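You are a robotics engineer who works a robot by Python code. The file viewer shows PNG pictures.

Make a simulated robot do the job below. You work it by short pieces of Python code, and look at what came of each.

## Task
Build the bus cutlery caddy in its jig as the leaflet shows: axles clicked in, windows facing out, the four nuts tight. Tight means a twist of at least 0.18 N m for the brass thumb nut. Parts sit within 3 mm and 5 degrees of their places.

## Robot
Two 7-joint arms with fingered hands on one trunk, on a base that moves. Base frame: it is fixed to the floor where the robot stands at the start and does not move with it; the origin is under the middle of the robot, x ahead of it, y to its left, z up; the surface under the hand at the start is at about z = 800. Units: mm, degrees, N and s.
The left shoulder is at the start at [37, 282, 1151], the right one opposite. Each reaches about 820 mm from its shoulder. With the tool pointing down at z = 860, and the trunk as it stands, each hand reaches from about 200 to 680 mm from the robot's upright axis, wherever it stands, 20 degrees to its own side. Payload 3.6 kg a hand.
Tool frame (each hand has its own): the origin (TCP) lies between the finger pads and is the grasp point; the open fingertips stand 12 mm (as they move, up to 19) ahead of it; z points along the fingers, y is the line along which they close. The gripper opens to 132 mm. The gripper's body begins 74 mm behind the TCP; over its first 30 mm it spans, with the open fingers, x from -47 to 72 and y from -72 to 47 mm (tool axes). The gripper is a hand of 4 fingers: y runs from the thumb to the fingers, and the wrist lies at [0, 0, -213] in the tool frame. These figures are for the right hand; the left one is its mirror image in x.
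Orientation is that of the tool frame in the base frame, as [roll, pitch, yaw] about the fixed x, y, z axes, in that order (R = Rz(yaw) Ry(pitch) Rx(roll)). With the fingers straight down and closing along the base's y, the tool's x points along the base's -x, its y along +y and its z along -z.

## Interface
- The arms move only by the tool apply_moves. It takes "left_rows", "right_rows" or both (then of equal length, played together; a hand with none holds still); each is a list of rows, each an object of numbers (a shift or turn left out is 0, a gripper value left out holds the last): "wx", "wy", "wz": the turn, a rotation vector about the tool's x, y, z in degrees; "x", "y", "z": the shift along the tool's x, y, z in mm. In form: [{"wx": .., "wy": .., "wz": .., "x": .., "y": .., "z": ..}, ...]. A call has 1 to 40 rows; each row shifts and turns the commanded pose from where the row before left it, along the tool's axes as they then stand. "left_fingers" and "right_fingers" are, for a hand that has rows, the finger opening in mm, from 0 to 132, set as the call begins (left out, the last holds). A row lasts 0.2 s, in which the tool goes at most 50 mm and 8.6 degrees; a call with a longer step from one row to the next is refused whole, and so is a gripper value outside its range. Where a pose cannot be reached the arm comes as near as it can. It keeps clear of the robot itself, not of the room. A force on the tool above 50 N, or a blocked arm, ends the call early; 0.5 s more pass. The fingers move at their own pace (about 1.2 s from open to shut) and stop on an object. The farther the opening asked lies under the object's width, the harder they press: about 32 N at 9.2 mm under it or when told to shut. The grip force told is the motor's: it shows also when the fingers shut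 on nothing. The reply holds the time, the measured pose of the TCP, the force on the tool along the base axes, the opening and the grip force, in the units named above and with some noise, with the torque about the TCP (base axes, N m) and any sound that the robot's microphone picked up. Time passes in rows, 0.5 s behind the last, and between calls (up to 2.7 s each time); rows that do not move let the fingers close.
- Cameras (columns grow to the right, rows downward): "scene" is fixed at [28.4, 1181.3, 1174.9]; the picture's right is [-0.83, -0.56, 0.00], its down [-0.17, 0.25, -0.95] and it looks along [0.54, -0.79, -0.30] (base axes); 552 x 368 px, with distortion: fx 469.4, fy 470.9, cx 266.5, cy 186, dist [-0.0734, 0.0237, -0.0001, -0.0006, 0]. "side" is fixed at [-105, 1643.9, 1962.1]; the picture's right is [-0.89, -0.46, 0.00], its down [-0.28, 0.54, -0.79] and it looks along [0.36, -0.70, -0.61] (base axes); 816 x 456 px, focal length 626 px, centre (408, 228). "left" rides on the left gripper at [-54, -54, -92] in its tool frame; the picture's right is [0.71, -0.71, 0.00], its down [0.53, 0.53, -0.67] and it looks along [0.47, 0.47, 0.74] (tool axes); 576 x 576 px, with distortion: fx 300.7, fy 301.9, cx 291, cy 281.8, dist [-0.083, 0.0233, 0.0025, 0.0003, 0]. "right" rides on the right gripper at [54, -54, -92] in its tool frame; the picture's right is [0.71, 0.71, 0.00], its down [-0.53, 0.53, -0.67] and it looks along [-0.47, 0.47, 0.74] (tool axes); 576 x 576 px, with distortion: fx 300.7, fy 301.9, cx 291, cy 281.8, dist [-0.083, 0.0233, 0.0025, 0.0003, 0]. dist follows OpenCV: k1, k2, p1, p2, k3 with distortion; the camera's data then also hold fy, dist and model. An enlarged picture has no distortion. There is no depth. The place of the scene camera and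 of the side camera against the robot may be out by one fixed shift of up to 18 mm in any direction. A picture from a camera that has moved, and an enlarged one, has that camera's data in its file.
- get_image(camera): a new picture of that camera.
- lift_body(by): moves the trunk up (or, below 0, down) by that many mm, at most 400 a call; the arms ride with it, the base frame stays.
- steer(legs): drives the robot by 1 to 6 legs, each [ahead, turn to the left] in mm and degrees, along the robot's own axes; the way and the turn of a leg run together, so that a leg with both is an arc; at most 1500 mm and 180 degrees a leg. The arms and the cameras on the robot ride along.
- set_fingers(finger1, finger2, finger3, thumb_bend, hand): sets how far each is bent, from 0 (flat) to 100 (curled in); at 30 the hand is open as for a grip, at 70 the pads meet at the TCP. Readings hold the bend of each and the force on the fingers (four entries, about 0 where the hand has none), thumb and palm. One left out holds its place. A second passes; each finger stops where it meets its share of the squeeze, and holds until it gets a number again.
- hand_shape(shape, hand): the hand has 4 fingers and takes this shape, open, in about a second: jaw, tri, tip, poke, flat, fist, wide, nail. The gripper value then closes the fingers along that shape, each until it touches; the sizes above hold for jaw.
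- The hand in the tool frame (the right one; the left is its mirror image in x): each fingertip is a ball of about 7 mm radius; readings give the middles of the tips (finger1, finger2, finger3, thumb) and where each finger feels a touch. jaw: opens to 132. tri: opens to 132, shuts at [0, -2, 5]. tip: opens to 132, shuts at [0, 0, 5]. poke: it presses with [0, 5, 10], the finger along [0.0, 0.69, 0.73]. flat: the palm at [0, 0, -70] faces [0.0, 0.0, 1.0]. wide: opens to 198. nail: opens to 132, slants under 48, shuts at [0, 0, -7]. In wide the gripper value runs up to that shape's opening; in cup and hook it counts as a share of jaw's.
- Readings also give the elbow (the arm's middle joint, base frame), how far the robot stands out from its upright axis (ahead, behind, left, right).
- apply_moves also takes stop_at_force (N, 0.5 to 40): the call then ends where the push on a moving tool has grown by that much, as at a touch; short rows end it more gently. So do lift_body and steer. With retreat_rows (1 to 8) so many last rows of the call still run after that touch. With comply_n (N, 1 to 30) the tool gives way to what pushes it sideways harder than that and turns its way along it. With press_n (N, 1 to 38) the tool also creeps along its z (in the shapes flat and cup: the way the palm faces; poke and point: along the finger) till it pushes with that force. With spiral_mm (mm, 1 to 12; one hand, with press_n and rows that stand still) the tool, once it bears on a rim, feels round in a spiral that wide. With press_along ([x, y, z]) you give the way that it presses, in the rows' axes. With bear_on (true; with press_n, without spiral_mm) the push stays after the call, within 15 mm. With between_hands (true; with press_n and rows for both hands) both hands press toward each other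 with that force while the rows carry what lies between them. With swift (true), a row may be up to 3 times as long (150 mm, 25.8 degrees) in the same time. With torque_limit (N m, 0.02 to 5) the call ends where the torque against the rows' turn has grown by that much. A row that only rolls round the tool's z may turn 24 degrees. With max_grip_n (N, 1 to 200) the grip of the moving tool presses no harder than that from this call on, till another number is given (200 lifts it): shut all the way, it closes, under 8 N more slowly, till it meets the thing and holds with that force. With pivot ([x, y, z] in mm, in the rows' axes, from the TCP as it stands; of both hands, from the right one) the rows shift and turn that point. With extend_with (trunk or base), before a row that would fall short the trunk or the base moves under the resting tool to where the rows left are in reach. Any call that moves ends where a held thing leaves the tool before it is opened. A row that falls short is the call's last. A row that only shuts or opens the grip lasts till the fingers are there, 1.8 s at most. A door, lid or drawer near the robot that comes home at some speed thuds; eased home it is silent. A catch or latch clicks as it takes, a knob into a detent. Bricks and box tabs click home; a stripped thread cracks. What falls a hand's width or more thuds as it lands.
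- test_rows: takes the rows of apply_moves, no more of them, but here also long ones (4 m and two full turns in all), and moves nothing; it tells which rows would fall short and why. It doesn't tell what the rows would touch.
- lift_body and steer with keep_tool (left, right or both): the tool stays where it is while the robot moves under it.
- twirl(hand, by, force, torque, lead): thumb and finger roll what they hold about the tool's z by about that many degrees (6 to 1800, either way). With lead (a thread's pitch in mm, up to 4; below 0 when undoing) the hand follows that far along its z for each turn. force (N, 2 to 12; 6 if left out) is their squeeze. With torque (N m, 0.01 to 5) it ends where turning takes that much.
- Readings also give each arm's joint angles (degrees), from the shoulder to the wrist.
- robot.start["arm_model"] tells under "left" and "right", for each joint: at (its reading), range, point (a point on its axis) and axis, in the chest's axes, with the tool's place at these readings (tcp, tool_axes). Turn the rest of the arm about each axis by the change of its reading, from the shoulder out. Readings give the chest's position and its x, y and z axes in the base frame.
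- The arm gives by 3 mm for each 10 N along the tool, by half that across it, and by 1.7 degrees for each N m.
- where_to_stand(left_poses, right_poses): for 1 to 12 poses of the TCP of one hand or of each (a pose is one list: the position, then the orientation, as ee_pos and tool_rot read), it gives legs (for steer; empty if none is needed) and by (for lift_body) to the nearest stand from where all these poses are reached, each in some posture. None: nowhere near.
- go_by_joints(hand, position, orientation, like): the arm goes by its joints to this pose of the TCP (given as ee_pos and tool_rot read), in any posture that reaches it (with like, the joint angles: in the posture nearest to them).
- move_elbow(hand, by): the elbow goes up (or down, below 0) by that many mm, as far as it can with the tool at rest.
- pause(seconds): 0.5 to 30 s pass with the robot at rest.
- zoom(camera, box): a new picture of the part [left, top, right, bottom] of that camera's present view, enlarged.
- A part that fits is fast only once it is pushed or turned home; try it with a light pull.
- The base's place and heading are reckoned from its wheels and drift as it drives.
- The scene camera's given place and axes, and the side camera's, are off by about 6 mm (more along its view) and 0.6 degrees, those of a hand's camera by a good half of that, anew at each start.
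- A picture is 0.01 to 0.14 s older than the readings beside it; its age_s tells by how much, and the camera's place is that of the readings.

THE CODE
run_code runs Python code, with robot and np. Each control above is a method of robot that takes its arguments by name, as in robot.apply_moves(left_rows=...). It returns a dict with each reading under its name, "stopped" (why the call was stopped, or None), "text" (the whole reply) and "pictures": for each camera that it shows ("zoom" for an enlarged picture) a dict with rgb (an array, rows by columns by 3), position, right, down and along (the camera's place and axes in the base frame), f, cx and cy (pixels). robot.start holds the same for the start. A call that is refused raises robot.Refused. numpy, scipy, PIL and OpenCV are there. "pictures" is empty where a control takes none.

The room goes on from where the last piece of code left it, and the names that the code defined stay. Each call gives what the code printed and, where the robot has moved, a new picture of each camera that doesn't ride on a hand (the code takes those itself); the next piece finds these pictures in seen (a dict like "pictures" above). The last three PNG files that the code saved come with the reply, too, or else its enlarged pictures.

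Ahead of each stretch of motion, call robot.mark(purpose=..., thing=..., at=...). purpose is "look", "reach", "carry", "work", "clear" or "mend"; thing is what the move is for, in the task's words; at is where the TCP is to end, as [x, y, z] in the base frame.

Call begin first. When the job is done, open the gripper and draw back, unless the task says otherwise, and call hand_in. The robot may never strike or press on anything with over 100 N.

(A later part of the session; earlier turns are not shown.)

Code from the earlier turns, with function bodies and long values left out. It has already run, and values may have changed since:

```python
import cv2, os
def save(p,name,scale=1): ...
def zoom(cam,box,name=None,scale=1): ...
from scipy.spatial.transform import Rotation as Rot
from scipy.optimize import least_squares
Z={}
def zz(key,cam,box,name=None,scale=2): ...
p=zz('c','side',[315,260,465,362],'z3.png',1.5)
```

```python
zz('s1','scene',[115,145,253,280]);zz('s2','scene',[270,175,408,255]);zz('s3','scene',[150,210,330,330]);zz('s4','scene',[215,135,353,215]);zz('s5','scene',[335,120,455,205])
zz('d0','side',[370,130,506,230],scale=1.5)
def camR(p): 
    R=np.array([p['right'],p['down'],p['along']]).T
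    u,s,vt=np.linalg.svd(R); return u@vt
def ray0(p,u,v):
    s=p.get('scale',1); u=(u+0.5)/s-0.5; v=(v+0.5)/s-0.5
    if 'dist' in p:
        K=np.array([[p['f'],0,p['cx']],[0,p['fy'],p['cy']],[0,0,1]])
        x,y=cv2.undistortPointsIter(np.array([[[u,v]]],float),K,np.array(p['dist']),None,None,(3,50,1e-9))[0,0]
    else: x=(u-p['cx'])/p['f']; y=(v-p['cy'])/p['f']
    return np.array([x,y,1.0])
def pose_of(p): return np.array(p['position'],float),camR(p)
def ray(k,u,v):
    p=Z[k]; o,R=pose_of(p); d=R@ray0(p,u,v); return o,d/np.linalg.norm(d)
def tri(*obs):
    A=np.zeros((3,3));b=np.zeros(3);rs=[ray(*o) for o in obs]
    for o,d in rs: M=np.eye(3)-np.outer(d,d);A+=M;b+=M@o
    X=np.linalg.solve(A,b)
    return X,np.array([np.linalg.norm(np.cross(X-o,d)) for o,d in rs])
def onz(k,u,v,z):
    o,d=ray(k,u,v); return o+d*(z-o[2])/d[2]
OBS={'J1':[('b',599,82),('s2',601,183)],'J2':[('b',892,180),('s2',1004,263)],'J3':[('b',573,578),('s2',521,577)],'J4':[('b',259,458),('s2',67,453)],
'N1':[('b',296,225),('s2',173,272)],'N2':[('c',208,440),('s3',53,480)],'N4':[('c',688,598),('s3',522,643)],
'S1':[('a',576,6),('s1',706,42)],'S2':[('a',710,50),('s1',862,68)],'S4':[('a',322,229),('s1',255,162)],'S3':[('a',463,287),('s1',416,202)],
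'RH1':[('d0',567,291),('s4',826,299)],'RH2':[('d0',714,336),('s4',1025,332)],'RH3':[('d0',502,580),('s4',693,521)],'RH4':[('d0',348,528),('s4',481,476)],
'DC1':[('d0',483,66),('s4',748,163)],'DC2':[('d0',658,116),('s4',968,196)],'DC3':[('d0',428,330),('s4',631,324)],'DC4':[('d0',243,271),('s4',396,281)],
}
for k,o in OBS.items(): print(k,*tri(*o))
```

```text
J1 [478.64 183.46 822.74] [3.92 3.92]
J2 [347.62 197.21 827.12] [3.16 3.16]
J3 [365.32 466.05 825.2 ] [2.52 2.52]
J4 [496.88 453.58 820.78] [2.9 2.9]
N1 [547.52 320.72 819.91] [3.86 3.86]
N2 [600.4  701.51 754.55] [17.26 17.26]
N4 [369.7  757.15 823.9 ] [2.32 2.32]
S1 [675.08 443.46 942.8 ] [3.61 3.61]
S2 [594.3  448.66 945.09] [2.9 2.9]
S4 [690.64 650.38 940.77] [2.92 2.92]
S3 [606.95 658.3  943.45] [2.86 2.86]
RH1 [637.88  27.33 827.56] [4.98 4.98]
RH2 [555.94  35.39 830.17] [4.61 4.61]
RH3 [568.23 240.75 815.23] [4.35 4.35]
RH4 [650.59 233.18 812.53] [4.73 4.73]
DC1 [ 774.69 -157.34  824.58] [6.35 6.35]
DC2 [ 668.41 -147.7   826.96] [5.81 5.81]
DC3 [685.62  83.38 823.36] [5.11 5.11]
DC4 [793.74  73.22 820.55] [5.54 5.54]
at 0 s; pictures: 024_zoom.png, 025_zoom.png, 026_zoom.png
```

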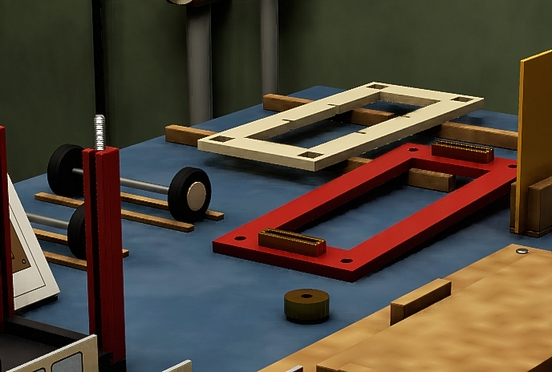

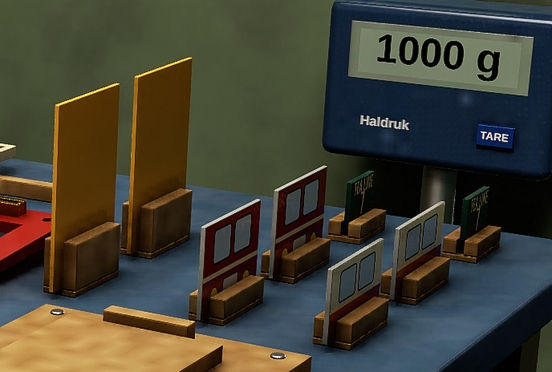

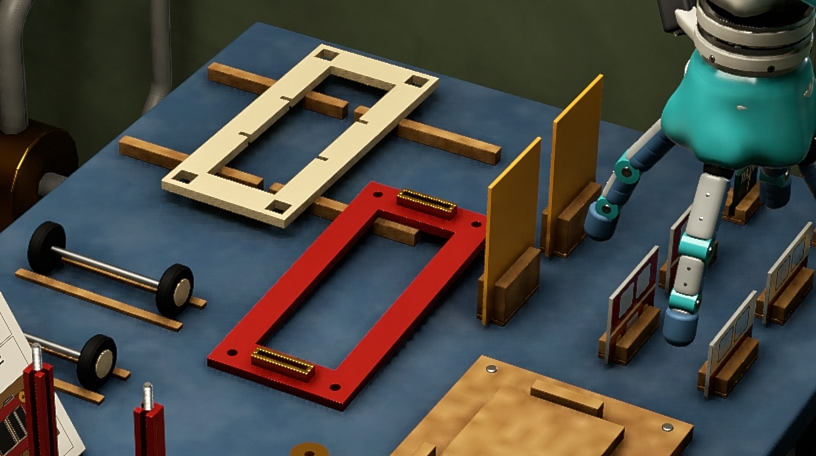

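```python
p=zz('r1','right',[230,160,430,360],'z1.png',2)
print({k:v for k,v in p.items() if k!='rgb'},p['rgb'].shape)
p=zz('r2','right',[80,0,360,250],'z2.png',2)
p=zz('l1','left',[0,0,240,240],'z3.png',2)
```

```text
{'position': array([ 297.5,   -8.3, 1168. ]), 'right': array([-0.71,  0.71,  0.  ]), 'down': array([0.53, 0.53, 0.67]), 'along': array([ 0.47,  0.47, -0.74]), 'f': 842.2, 'cx': 174.1, 'cy': 352.7, 'age_s': 0.041, 'cam': 'right', 'scale': 2} (576, 576, 3)
at 0 s; pictures: z1.png, z2.png, z3.png
```

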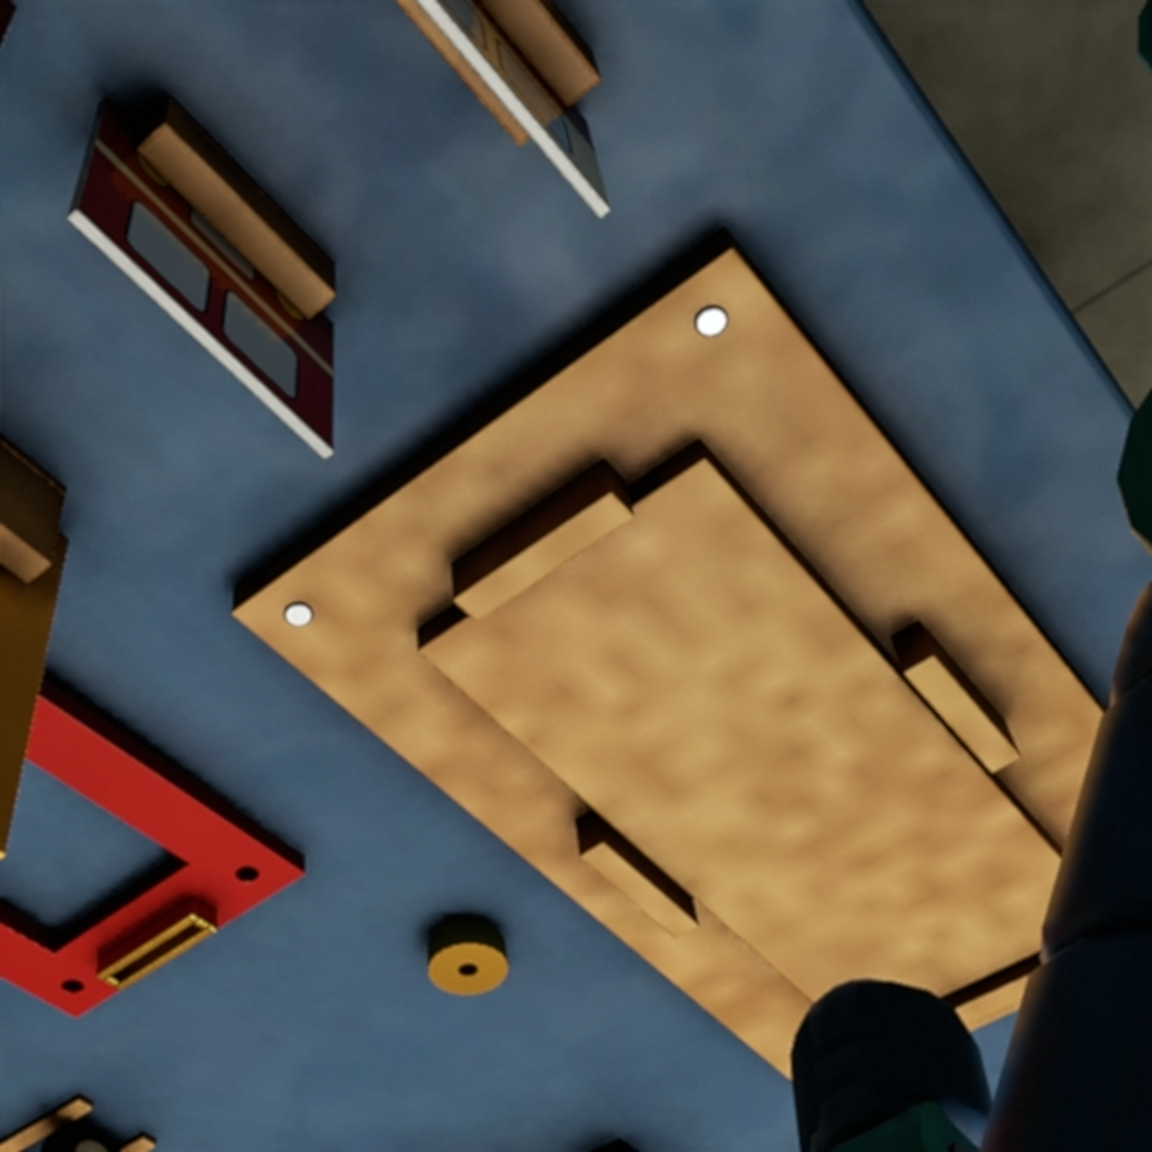

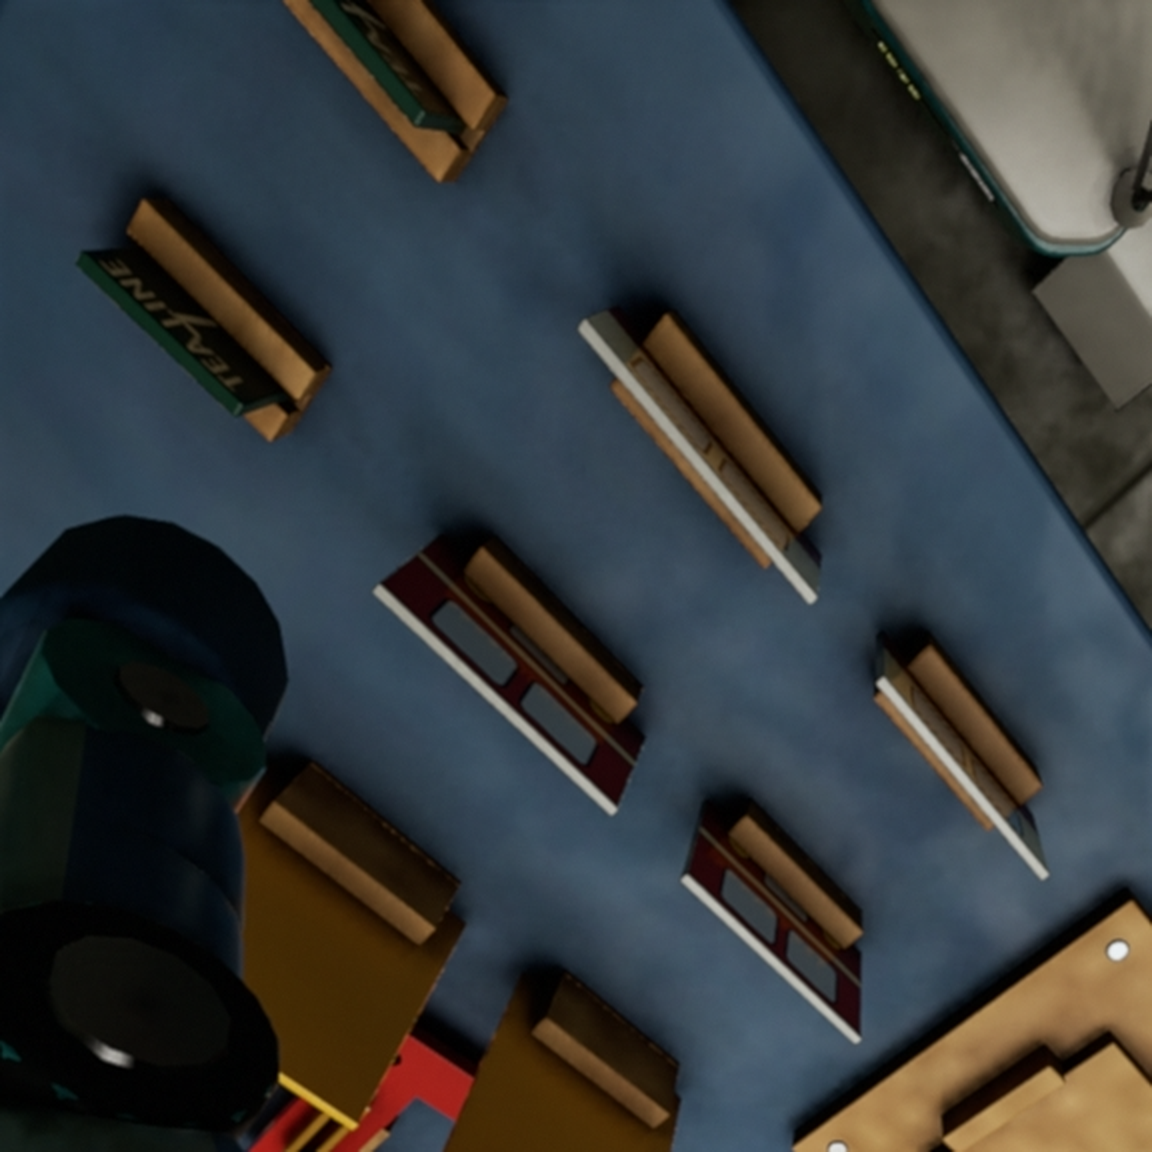

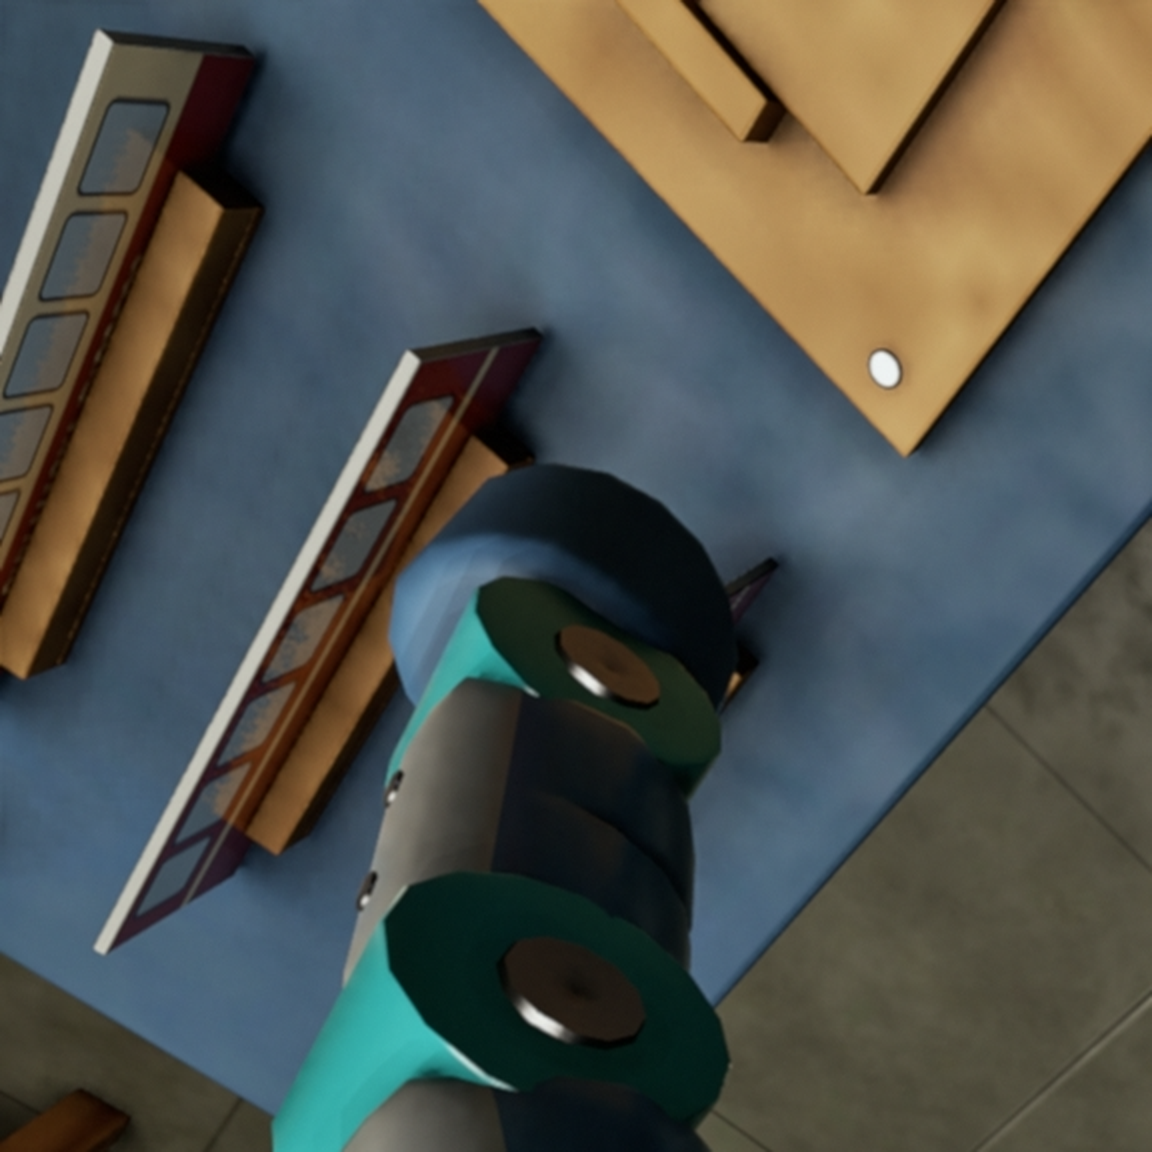

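```python
def add(k,**pts):
    for n,(u,v) in pts.items():
        OBS.setdefault(n,[]); OBS[n]=[o for o in OBS[n] if o[0]!=k]+[(k,u,v)]
OBS['N2']=[('c',208,440)]; OBS['N3']=[('c',334,475),('s3',53,480)]
add('r1',J2=(711,321),J1=(298,614),N1=(468,969),RH3=(247,874),RH4=(72,986),B2=(733,248),B1=(233,612),P2=(706,459),P1=(418,649),E1a=(72,215),E1b=(329,455),U1b=(605,213))
add('r2',E1a=(684,878),E1b=(858,1040),E2a=(377,590),E2b=(614,811),U1a=(880,682),U1b=(1045,876),U2a=(583,325),U2b=(813,600),G1a=(80,260),G1b=(240,410),G2b=(420,121),J2=(1117,950))
add('l1',J3=(885,368),B3=(906,457),P3=(868,193),W2a=(412,355),W2b=(102,950),W3a=(103,33))
add('s5',E1b=(406,455),E1a=(517,400),E2b=(553,379),E2a=(650,333),U1b=(660,537),U1a=(763,478),U2b=(795,459),U2a=(886,404),G1b=(698,362),G1a=(744,342),G2b=(931,394),G2a=(974,374),D1b=(114,210),D1a=(234,167),D2b=(273,153),D2a=(380,115),J1=(114,623),J2=(555,711))
add('d0',E1b=(916,447),E1a=(986,370),U1b=(1066,515),U1a=(1131,437),U2b=(1155,408),U2a=(1214,335),D1b=(736,281),D1a=(808,206),D2b=(834,181),D2a=(902,112),J1=(737,552),J2=(1001,641))
add('s3',W1b=(577,388),W1a=(1044,116),W2b=(377,315),W2a=(858,68),W3b=(200,290),W3a=(689,60),W4b=(51,233),W4a=(545,20))
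add('c',W1b=(710,439),W1a=(976,112),W2b=(559,372),W2a=(832,57),W3b=(413,333),W3a=(693,26),W4b=(283,273))
add('a',W4b=(491,524),W4a=(725,283),W3b=(598,571),W3a=(826,322),W2b=(717,606),W2a=(939,348),W1b=(840,657),W1a=(1056,393),N1=(904,134),N2=(431,660))
add('b',B1=(584,61),B2=(936,177),B3=(593,613),B4=(212,467),P2=(821,181),P3=(557,503),P4=(341,421))
add('s2',B1=(583,168),B2=(1067,264),B3=(550,614),P2=(904,244),P3=(503,490),P4=(192,410))
CAMS=['scene','side','left','right']
CORR={c:np.zeros(6) for c in CAMS}   # rotvec (rad) and shift (mm), camera frame
EPO={0:np.zeros(3)}; CUR=0
def pose_c(p,corr=None,epo=None):
    corr=corr or CORR; epo=epo or EPO
    o=np.array(p['position'],float); 
    if '_R' not in p: p['_R']=camR(p)
    R=p['_R']; c=corr[p['cam']]
    o=o+R@c[3:]; R=R@cv2.Rodrigues(c[:3].copy())[0]
    if p['cam'] in('left','right'):
        e=epo[p.get('ep',0)]
        if np.any(e):
            Re=cv2.Rodrigues(np.array([0,0,e[2]]))[0]; c0=np.array([420,320,0.])
            o=Re@(o-c0)+c0+np.array([e[0],e[1],0]); R=Re@R
    return o,R
pose_of=pose_c
LEVEL=[['J1','J2','J3','J4'],['B1','B2','B3','B4'],['P1','P2','P3','P4'],['N1','N2','N3','N4'],['S1','S2','S3','S4'],['DC1','DC2','DC3','DC4'],
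['W1a','W1b','W2a','W2b','E1a','E1b','E2a','E2b'],['W3a','W3b','W4a','W4b','U1a','U1b','U2a','U2b'],['D1a','D1b','D2a','D2b'],['G1a','G1b','G2a','G2b']]
PT={}
def BA(verbose=True):
    names=[n for n in OBS if len({o[0] for o in OBS[n]})>=2 or any(n in g for g in LEVEL)]
    for n in names:
        if n not in PT:
            cams={Z[o[0]]['cam'] for o in OBS[n]}
            PT[n]=tri(*OBS[n])[0] if len(cams)>1 else onz(*OBS[n][0],830)
    idx={n:i for i,n in enumerate(names)}
    obs=[(idx[n],k,ray0(Z[k],u,v),Z[k]['f']*Z[k].get('scale',1)) for n in names for k,u,v in OBS[n]]
    def unpack(x): return {c:x[6*i:6*i+6]*np.array([1e-3]*3+[1]*3) for i,c in enumerate(CAMS)},x[24:].reshape(-1,3)
    def res(x):
        corr,P=unpack(x); poses={k:pose_c(Z[k],corr) for k in {o[1] for o in obs}}; r=[]
        for i,k,d,f in obs:
            o,R=poses[k]; q=(P[i]-o)@R; r+=list((q[:2]/q[2]-d[:2])*f/1.5)
        for c in CAMS:
            s=(0.007,10) if c in('scene','side') else (0.004,2.2)
            r+=list(corr[c][:3]/s[0])+list(corr[c][3:]/s[1])
        for g in LEVEL:
            z=np.array([P[idx[n],2] for n in g if n in idx]); r+=list((z-z.mean())/0.2)
        return np.array(r)
    x0=np.r_[np.concatenate([CORR[c]*np.array([1e3]*3+[1]*3) for c in CAMS]),np.concatenate([PT[n] for n in names])]
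    s=least_squares(res,x0,loss='soft_l1',f_scale=2)
    corr,P=unpack(s.x); CORR.update(corr)
    for n in names: PT[n]=P[idx[n]].copy()
    r=res(s.x)[:2*len(obs)].reshape(-1,2)*1.5
    print('rms px',np.sqrt((r**2).mean()))
    for (i,k,d,f),e in zip(obs,r):
        if np.linalg.norm(e)>3: print('  ',names[i],k,e)
    for c in CAMS: print(c,np.degrees(CORR[c][:3]),CORR[c][3:])
BA()
for n in sorted(PT): print(n,PT[n])
for n in ['W1','W2','W3','W4','E1','E2','U1','U2','D1','D2','G1','G2']:
    d=PT[n+'b']-PT[n+'a']; print(n,(PT[n+'b']+PT[n+'a'])/2,np.linalg.norm(d).round(1),np.degrees(np.arctan2(-d[0],d[1])).round(2))
for g in ('J','B','P','S','RH','DC'):
    print(g,np.mean([PT[g+str(i)] for i in range(1,5)],0),[ (np.linalg.norm(PT[g+str(i)]-PT[g+str(i%4+1)]).round(1)) for i in range(1,5)],[np.degrees(np.arctan2(*( (PT[g+a]-PT[g+b])[:2]*[-1,1]))).round(2) for a,b in('32','41')])
```

```text
rms px 0.5771457091015766
scene [ 0.25 -0.83  0.84] [-9.44  5.19  1.21]
side [ 0.07 -0.21  0.36] [-11.78  -0.11   3.58]
left [ 0.18  0.13 -0.28] [-0.12  0.44 -1.99]
right [0.04 0.11 0.2 ] [ 1.28 -1.69  0.33]
B1 [515.82 169.95 814.28]
B2 [358.55 179.57 814.24]
B3 [376.13 476.51 814.28]
B4 [533.89 466.83 814.27]
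D1a [529.93  51.83 920.15]
D1b [534.   126.07 920.16]
D2a [523.66 -47.49 920.16]
D2b [528.27  26.09 920.15]
DC1 [ 799.81 -152.9   822.09]
DC2 [ 694.33 -146.32  822.07]
DC3 [708.26  90.35 822.05]
DC4 [814.78  83.58 822.07]
E1a [435.57  58.18 861.51]
E1b [440.04 131.65 861.5 ]
E2a [429.51 -40.48 861.53]
E2b [433.86  32.39 861.61]
G1a [ 424.15 -120.59  842.68]
G1b [426.27 -84.08 842.73]
G2a [ 348.82 -113.16  842.73]
G2b [352.78 -79.74 842.79]
J1 [503.68 182.3  815.24]
J2 [373.1  190.39 815.16]
J3 [389.45 464.18 815.38]
J4 [520.72 455.65 815.29]
N1 [571.27 323.6  815.52]
N2 [588.03 771.08 815.52]
N3 [536.85 764.75 815.5 ]
N4 [393.09 758.22 815.53]
P1 [484.68 208.4  823.88]
P2 [394.43 214.55 823.89]
P3 [407.57 437.61 823.87]
P4 [498.26 432.07 823.89]
RH1 [662.51  30.32 823.54]
RH2 [581.54  34.91 823.6 ]
RH3 [591.68 244.52 811.31]
RH4 [672.73 240.18 811.35]
S1 [693.85 451.69 944.15]
S2 [614.5  454.46 944.16]
S3 [625.92 665.34 944.17]
S4 [707.62 660.09 944.15]
U1a [361.47  62.88 849.57]
U1b [365.83 136.06 849.72]
U2a [355.19 -36.03 849.56]
U2b [359.79  37.03 849.55]
W1a [389.14 524.01 861.53]
W1b [401.42 724.43 861.53]
W2a [453.52 519.93 861.48]
W2b [465.24 720.67 861.52]
W3a [517.69 515.82 849.51]
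W3b [529.82 716.66 849.59]
W4a [577.05 512.19 849.59]
W4b [589.62 712.34 849.56]
W1 [395.28 624.22 861.53] 200.8 -3.51
W2 [459.38 620.3  861.5 ] 201.1 -3.34
W3 [523.75 616.24 849.55] 201.2 -3.46
W4 [583.34 612.27 849.57] 200.5 -3.59
E1 [437.81  94.92 861.51] 73.6 -3.48
E2 [431.68  -4.05 861.57] 73.0 -3.42
U1 [363.65  99.47 849.65] 73.3 -3.41
U2 [357.49   0.5  849.56] 73.2 -3.6
D1 [531.97  88.95 920.16] 74.4 -3.13
D2 [525.96 -10.7  920.16] 73.7 -3.59
G1 [ 425.21 -102.33  842.71] 36.6 -3.31
G2 [350.8  -96.45 842.76] 33.7 -6.75
J [446.74 323.13 815.27] [np.float64(130.8), np.float64(274.3), np.float64(131.5), np.float64(273.9)] [np.float64(-3.42), np.float64(-3.57)]
B [446.1  323.22 814.27] [np.float64(157.6), np.float64(297.5), np.float64(158.1), np.float64(297.4)] [np.float64(-3.39), np.float64(-3.48)]
P [446.24 323.16 823.88] [np.float64(90.5), np.float64(223.4), np.float64(90.9), np.float64(224.1)] [np.float64(-3.37), np.float64(-3.47)]
S [660.47 557.9  944.16] [np.float64(79.4), np.float64(211.2), np.float64(81.9), np.float64(208.9)] [np.float64(-3.1), np.float64(-3.78)]
RH [627.11 137.48 817.45] [np.float64(81.1), np.float64(210.2), np.float64(81.2), np.float64(210.5)] [np.float64(-2.77), np.float64(-2.79)]
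DC [754.3  -31.33 822.07] [np.float64(105.7), np.float64(237.1), np.float64(106.7), np.float64(237.0)] [np.float64(-3.37), np.float64(-3.62)]
at 0 s; pictures: none, as the robot has not moved
```

```python
zz('s6','scene',[205,155,297,216],'z1.png',2)
zz('d1','side',[330,165,420,241],'z2.png',1.5)
zz('s7','scene',[120,195,212,262],'z3.png',2)
```

```text
at 0 s; pictures: z1.png, z2.png, z3.png
```

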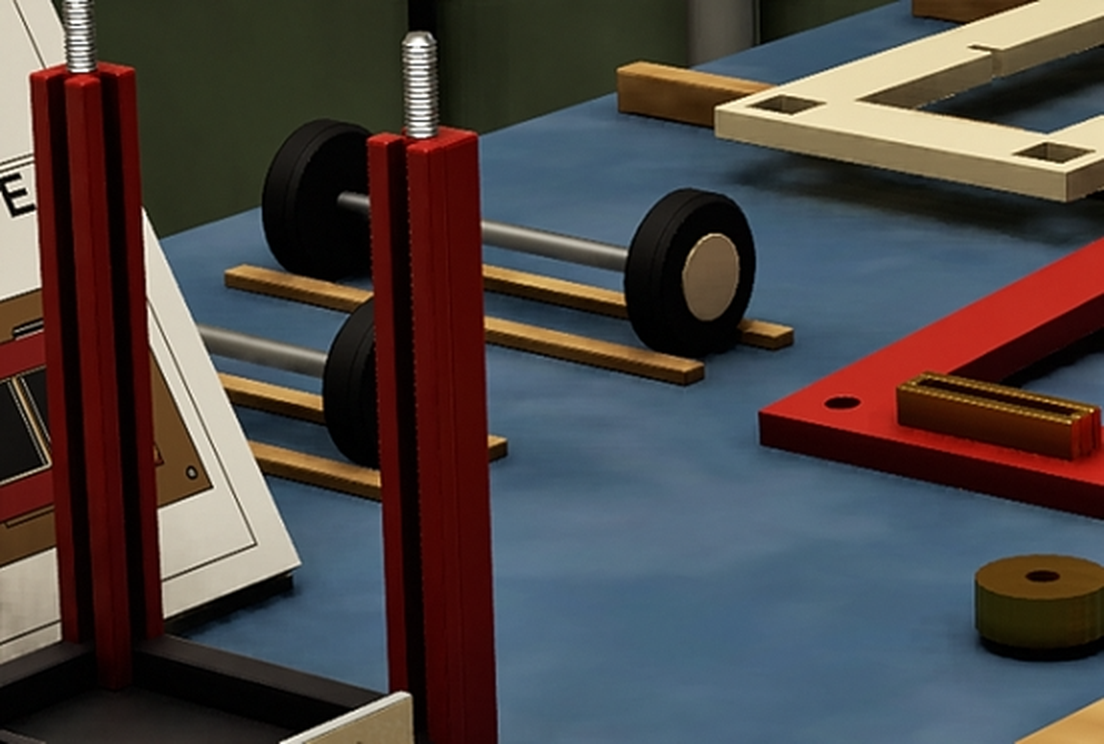

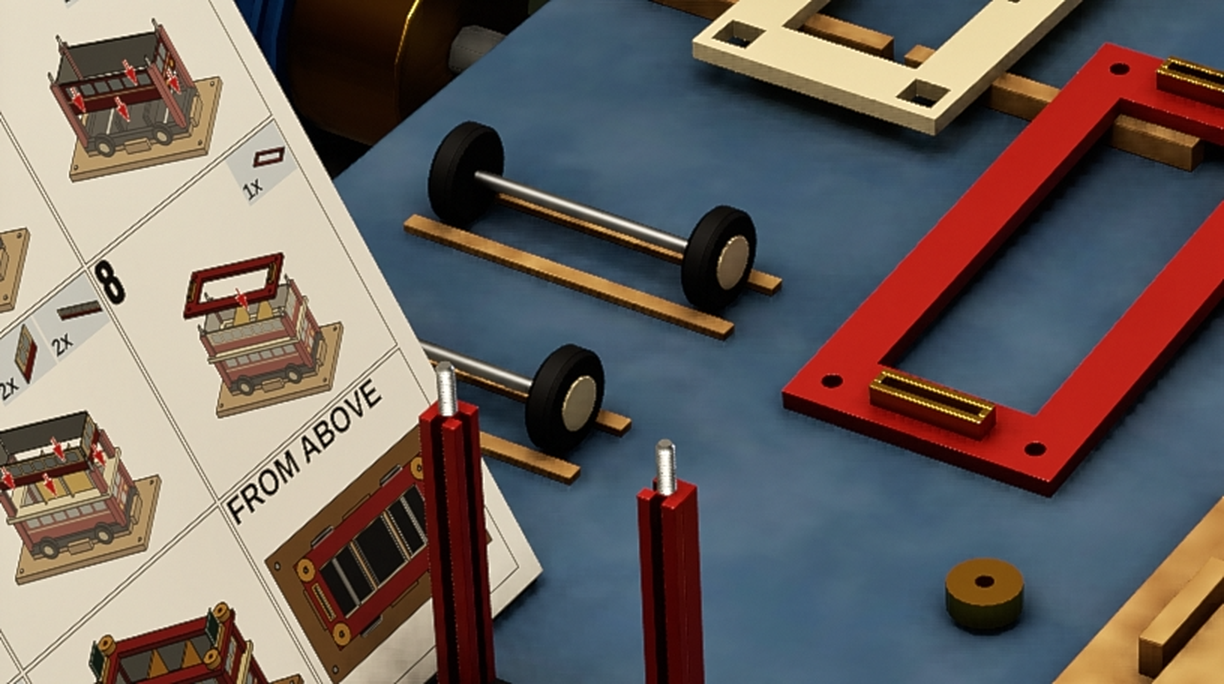

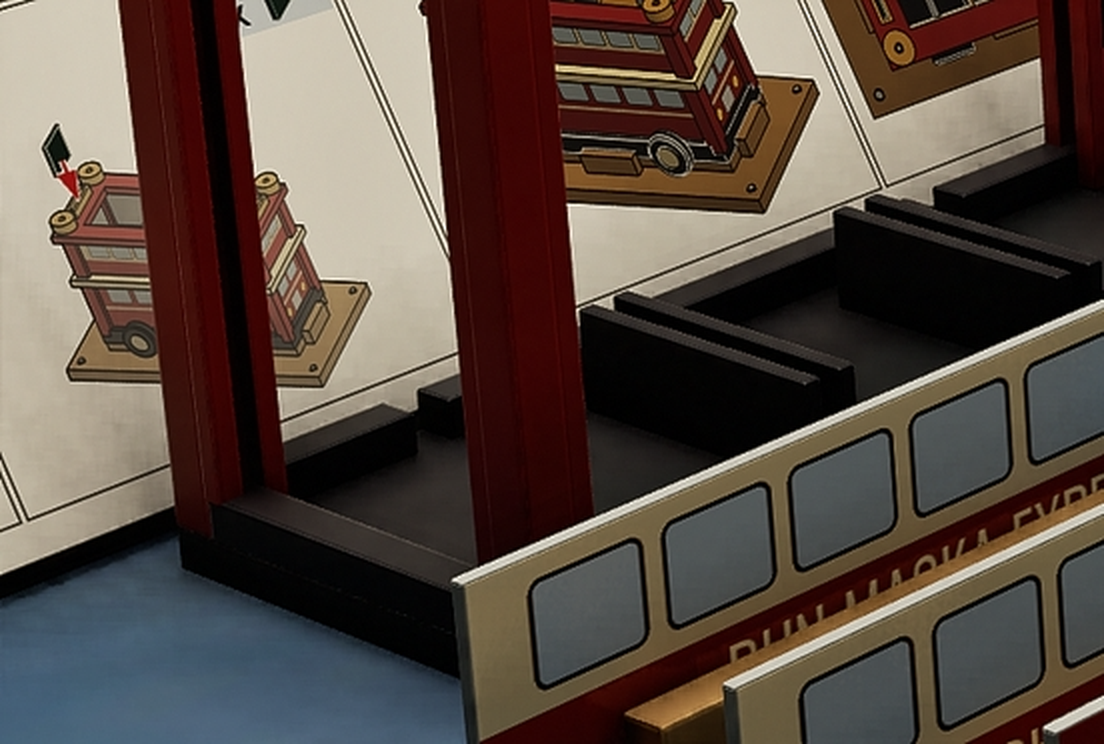

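```python
def bright(p,name,scale=2,g=0.55):
    a=(255*(p['rgb']/255.)**g).astype(np.uint8); save(a,name,scale)
p=zz('d2','side',[295,228,405,304],None,1.5); bright(p,'z1.png',1.5)
p=zz('s8','scene',[175,145,267,235],None,2); bright(p,'z2.png',2,0.7)
p=zz('s9','scene',[110,262,202,323],None,2); bright(p,'z3.png',2,0.7)
```

```text
at 0 s; pictures: z1.png, z2.png, z3.png
```

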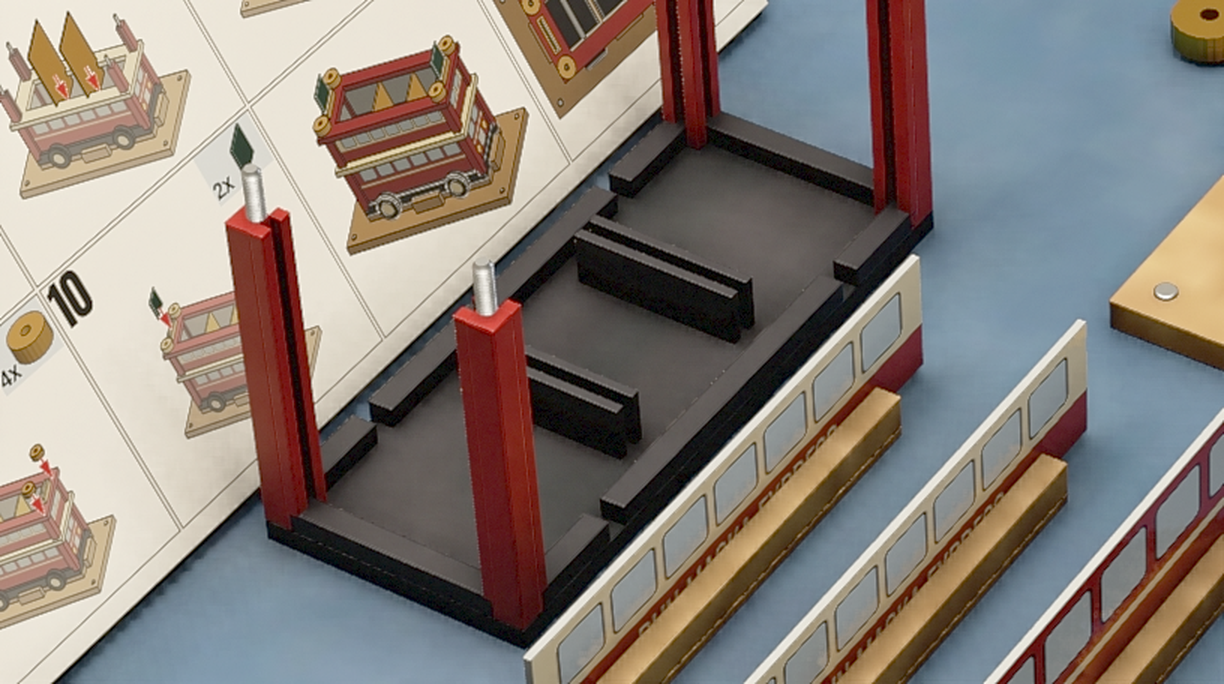

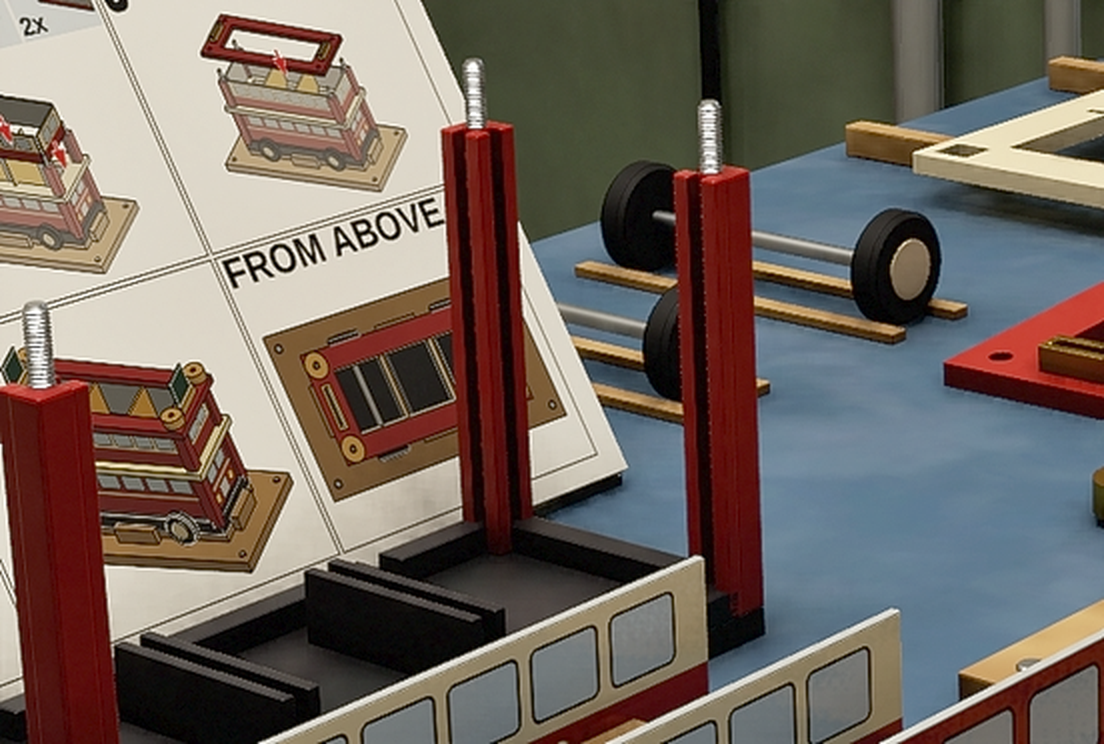

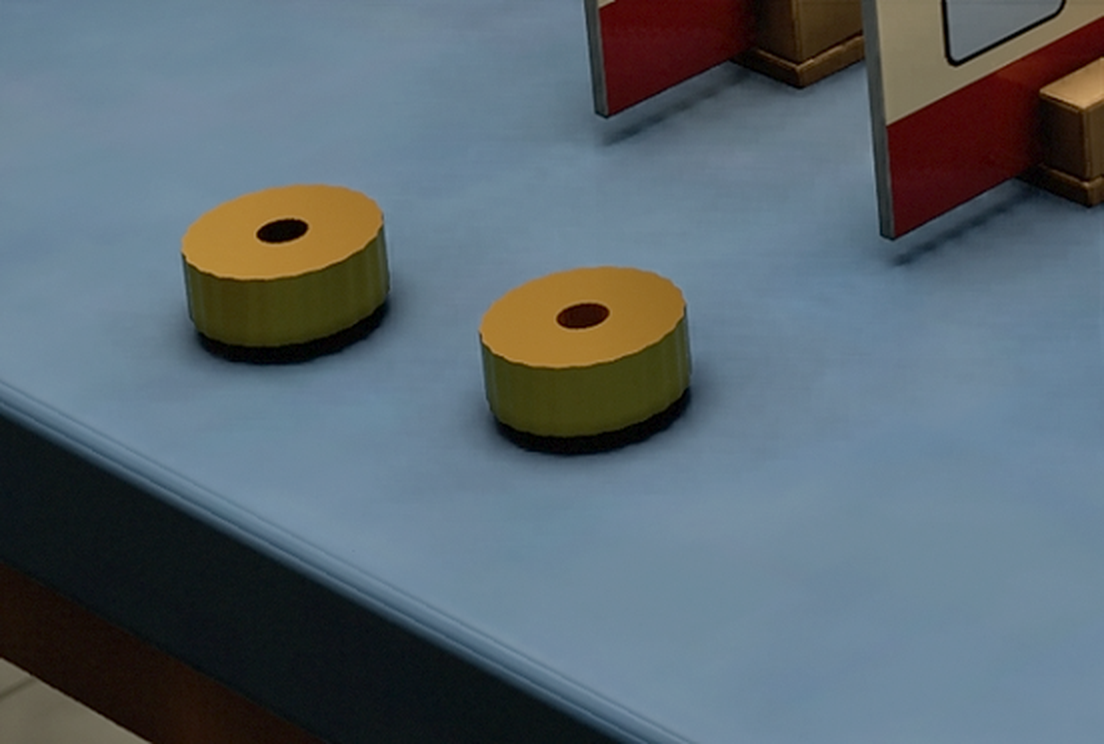

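```python
def Rz(a): 
    a=np.radians(a); return np.array([[np.cos(a),-np.sin(a),0],[np.sin(a),np.cos(a),0],[0,0,1]])
JC=np.array([446.3,323.2,0]); JA=-3.45
def toJ(X): return Rz(-JA)@(np.asarray(X,float)-JC)
def fromJ(u,v,z): return Rz(JA)@np.array([u,v,z],float)+JC
CC=np.array([660.5,557.9,0]); 
def toC(X): return Rz(3.45)@(np.asarray(X,float)-CC)
for n,o in dict(rib1L=[('d2',575,233),('s7',834,211)],rib1R=[('d2',734,296),('s7',1057,279)],rib2R=[('d2',621,412),('s7',803,385)],rib2Rb=[('d2',638,392),('s7',853,366)],
 c4=[('d2',268,541),('s7',183,569)],c2=[('d2',933,232),('s8',764,633)],
 p2=[('d1',697,487),('s6',479,134)],p2b=[('d1',638,493),('s6',368,141)],s2=[('d1',665,442),('s6',419,35)],s1=[('d1',444,366),('s8',473,61)],s3=[('d2',484,263),('s8',36,305)],
 railend=[('d2',609,177),('s7',934,188)],railend2=[('d2',630,184),('s7',957,198)],rail3=[('d2',377,425),('s7',416,414)],rail4=[('d2',387,410),('s7',440,400)],endrail=[('d2',291,517),('s7',211,506)],
 ).items():
    X,e=tri(*o); print(n,toC(X),e)
for n,o in dict(A1hub=[('d1',733,262),('s6',711,275)],A1in=[('d1',478,175),('s6',341,200)],leafBR=[('d1',542,570),('s6',300,565)],
  rh4=[('d1',831,381),('s6',841,402)],rc4=[('d1',783,392),('s6',759,411)],rc4b=[('d1',783,406),('s6',761,443)],dc4b=[('d1',693,58),('s6',717,137)],dc3=[('d1',935,121),('s6',1065,173)],dc3b=[('d1',935,135),('s6',1065,201)],
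  stick=[('d1',725,339),('s6',686,386)],hold=[('d1',870,387),('s6',897,388)],hold2=[('d1',981,423),('s6',1073,422)]).items():
    X,e=tri(*o); print(n,X,toJ(X),e)
X=tri(('d1',733,262),('s6',711,275))[0]
print('A2hub',onz('d1',578,404,X[2]),toJ(onz('d1',578,404,X[2])))
Z['S0']=dict(robot.start['pictures']['scene'],cam='scene'); Z['D0']=dict(robot.start['pictures']['side'],cam='side')
for n,o in dict(tFL=[('S0',236,359),('D0',406,378)],tFR=[('S0',467,177),('D0',554,177)],tBL=[('S0',13,242),('D0',219,290)],leafTL=[('S0',4,109),('D0',214,227)],leafTR=[('S0',180,88),('D0',321,141)],leafBL=[('S0',68,267),('D0',277,313)]).items():
    X,e=tri(*o); print(n,X,toJ(X),e)
```

```text
rib1L [ 31.21 -27.17 829.29] [0.02 0.02]
rib1R [-28.84 -26.24 829.72] [0.42 0.42]
rib2R [-30.09  36.46 830.63] [0.64 0.64]
rib2Rb [-28.71  24.54 829.45] [0.13 0.13]
c4 [ 47.46 111.55 802.67] [0.4 0.4]
c2 [ -49.08 -108.83  804.73] [0.42 0.42]
p2 [ -46.96 -112.22  925.97] [0.28 0.28]
p2b [ -32.12 -101.    925.13] [0.19 0.19]
s2 [ -39.13 -106.9   943.46] [0.03 0.03]
s1 [  41.45 -105.81  943.76] [0.23 0.23]
s3 [-40.32 104.46 943.73] [0.05 0.05]
railend [ 45.59 -65.7  818.95] [0.44 0.44]
railend2 [ 38.05 -65.48 818.87] [0.27 0.27]
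rail3 [ 38.96  66.51 818.12] [0.26 0.26]
rail4 [ 40.35  59.85 818.28] [0.07 0.07]
endrail [ 37.15 111.56 817.15] [0.27 0.27]
A1hub [731.   205.3  821.93] [ 291.28 -100.55  821.93] [0.13 0.13]
A1in [840.89 198.72 822.24] [ 401.36 -100.51  822.24] [0.2 0.2]
leafBR [710.94 376.03 807.7 ] [260.98  68.66 807.7 ] [0.07 0.07]
rh4 [672.73 240.87 811.39] [230.98 -68.55 811.39] [0.18 0.18]
rc4 [685.04 253.57 810.81] [242.5  -55.13 810.81] [0.09 0.09]
rc4b [686.49 251.1  802.74] [244.09 -57.52 802.74] [0.17 0.17]
dc4b [815.06  83.23 814.61] [ 382.53 -217.34  814.61] [0.42 0.42]
dc3 [708.4   91.64 822.19] [ 275.56 -215.37  822.19] [0.05 0.05]
dc3b [709.28  90.1  814.86] [ 276.53 -216.85  814.86] [0.01 0.01]
stick [724.74 224.16 802.16] [283.89 -82.1  802.16] [0.09 0.09]
hold [653.65 248.   819.53] [211.49 -62.58 819.53] [0.06 0.06]
hold2 [609.5  249.97 819.9 ] [167.32 -63.27 819.9 ] [0.17 0.17]
A2hub [737.28 305.12 821.93] [291.54  -0.53 821.93]
tFL [349.45 814.9  797.03] [-126.26  484.98  797.03] [1.82 1.82]
tFR [ 294.39 -171.09  795.59] [-121.89 -502.53  795.59] [1.92 1.92]
tBL [932.93 786.92 803.42] [457.84 492.16 803.42] [0.11 0.11]
leafTL [ 854.96  806.72 1067.38] [ 378.82  507.23 1067.38] [11.29 11.29]
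leafTR [ 855.22  368.96 1066.97] [ 405.43   70.28 1066.97] [1.38 1.38]
leafBL [740.75 787.47 803.68] [265.98 481.15 803.68] [0.9 0.9]
at 0 s; pictures: none, as the robot has not moved
```

```python
def pose(p,yaw): return [float(x) for x in p]+[180.,0.,float(yaw)]
Lp=[pose(fromJ(200,247,830),176.5),pose(fromJ(352,-100,822),176.5),pose(fromJ(352,0,822),176.5),pose(fromJ(0,0,1030),176.5),pose(fromJ(114,456,810),176.5),pose(fromJ(-69,297,850),176.5)]
Rp=[pose(fromJ(329,-335,818),176.5),pose(fromJ(0,105,1000),176.5),pose(fromJ(-69,-426,835),176.5)]
for kw in (dict(left_poses=Lp),dict(right_poses=Rp),dict(left_poses=Lp,right_poses=Rp),dict(left_poses=Lp+Rp),dict(left_poses=Lp[:1]),dict(left_poses=Lp[1:3]),dict(left_poses=Rp[:1])):
    try: print(list(kw),robot.where_to_stand(**kw)['text'])
    except Exception as e: print(e)
def rotm(rpy): return Rot.from_euler('xyz',rpy,degrees=True).as_matrix()
for tgt in (fromJ(200,247,830),fromJ(352,-100,822)):
    d=rotm(robot.start['left_tool_rot']).T@(tgt-np.array(robot.start['left_ee_pos']))
    print(robot.test_rows(left_rows=[dict(x=d[0],y=d[1],z=d[2])])['text'])
zz('d3','side',[480,30,760,456],'z1.png',1.5);
```

```text
['left_poses'] legs: [[0.0, 76.0], [309.2, 0.0], [0.0, -136.0]]
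by: -100.0
['right_poses'] legs: [[0.0, 59.0], [437.3, 0.0], [0.0, -44.0]]
by: 0.0
['left_poses', 'right_poses'] legs: None
by: None
['left_poses'] legs: [[0.0, 78.7], [382.4, 0.0], [0.0, -168.7]]
by: -300.0
['left_poses'] legs: [[0.0, 45.0], [212.1, 0.0], [0.0, -45.0]]
by: -100.0
['left_poses'] legs: [[0.0, 63.4], [167.7, 0.0], [0.0, -123.4]]
by: 0.0
['left_poses'] legs: [[0.0, 45.0], [212.1, 0.0], [0.0, -105.0]]
by: 0.0
left hand would fall short: row 1 (row 1: the arm is stretched; short by 92.0 mm and 0.0 degrees; no clear posture reaches the last pose from here; it does with the base 200.0 mm ahead and 0.0 to the left; with extend_with the robot looks for a place from which the rows are in reach)
left fingertips at the last pose, as now bent (base frame): [[734.0, 557.0, 827.0], [661.0, 630.0, 827.0], [588.0, 557.0, 827.0], [661.0, 484.0, 827.0]]
left hand would fall short: row 1 (row 1: the arm is stretched; short by 176.0 mm and 0.0 degrees; no clear posture reaches the last pose from here; it does with the base 200.0 mm ahead and 0.0 to the left and the trunk moved by -150.0; with extend_with the robot looks for a place from which the rows are in reach)
left fingertips at the last pose, as now bent (base frame): [[865.0, 202.0, 819.0], [792.0, 275.0, 819.0], [719.0, 202.0, 819.0], [792.0, 129.0, 819.0]]
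at 0 s; pictures: scene, side, z1.png
```

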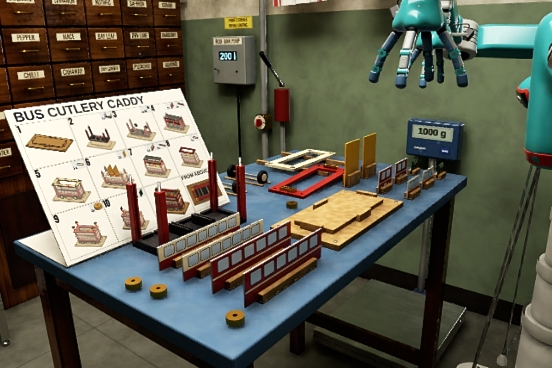

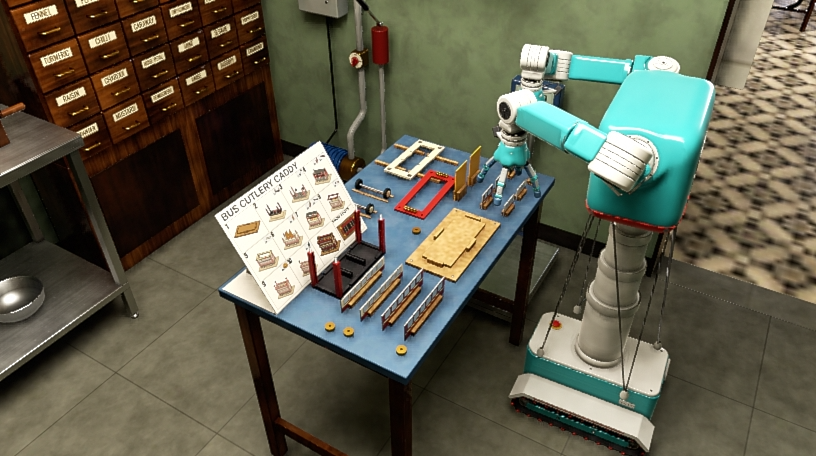

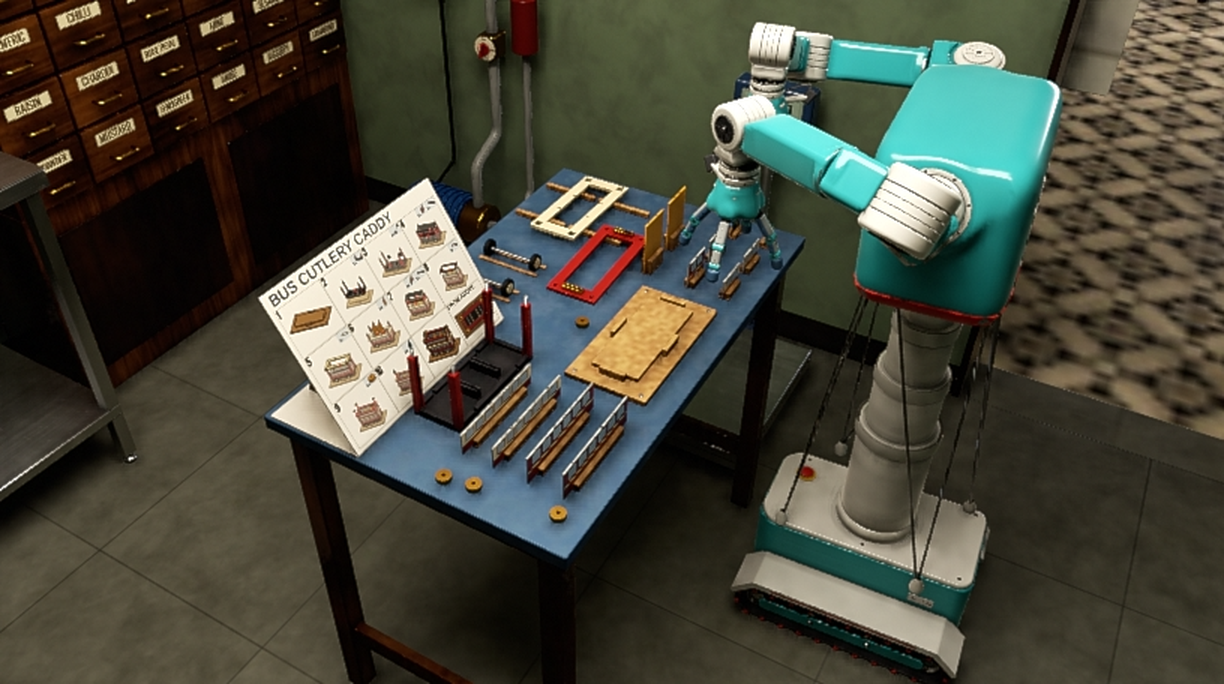

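```python
zz('s10','scene',[380,0,552,368],'z1.png',2)
zz('d4','side',[500,180,700,456],'z2.png',1.5)
zz('s11','scene',[345,0,475,100],'z3.png',2);
```

```text
at 0 s; pictures: z1.png, z2.png, z3.png
```

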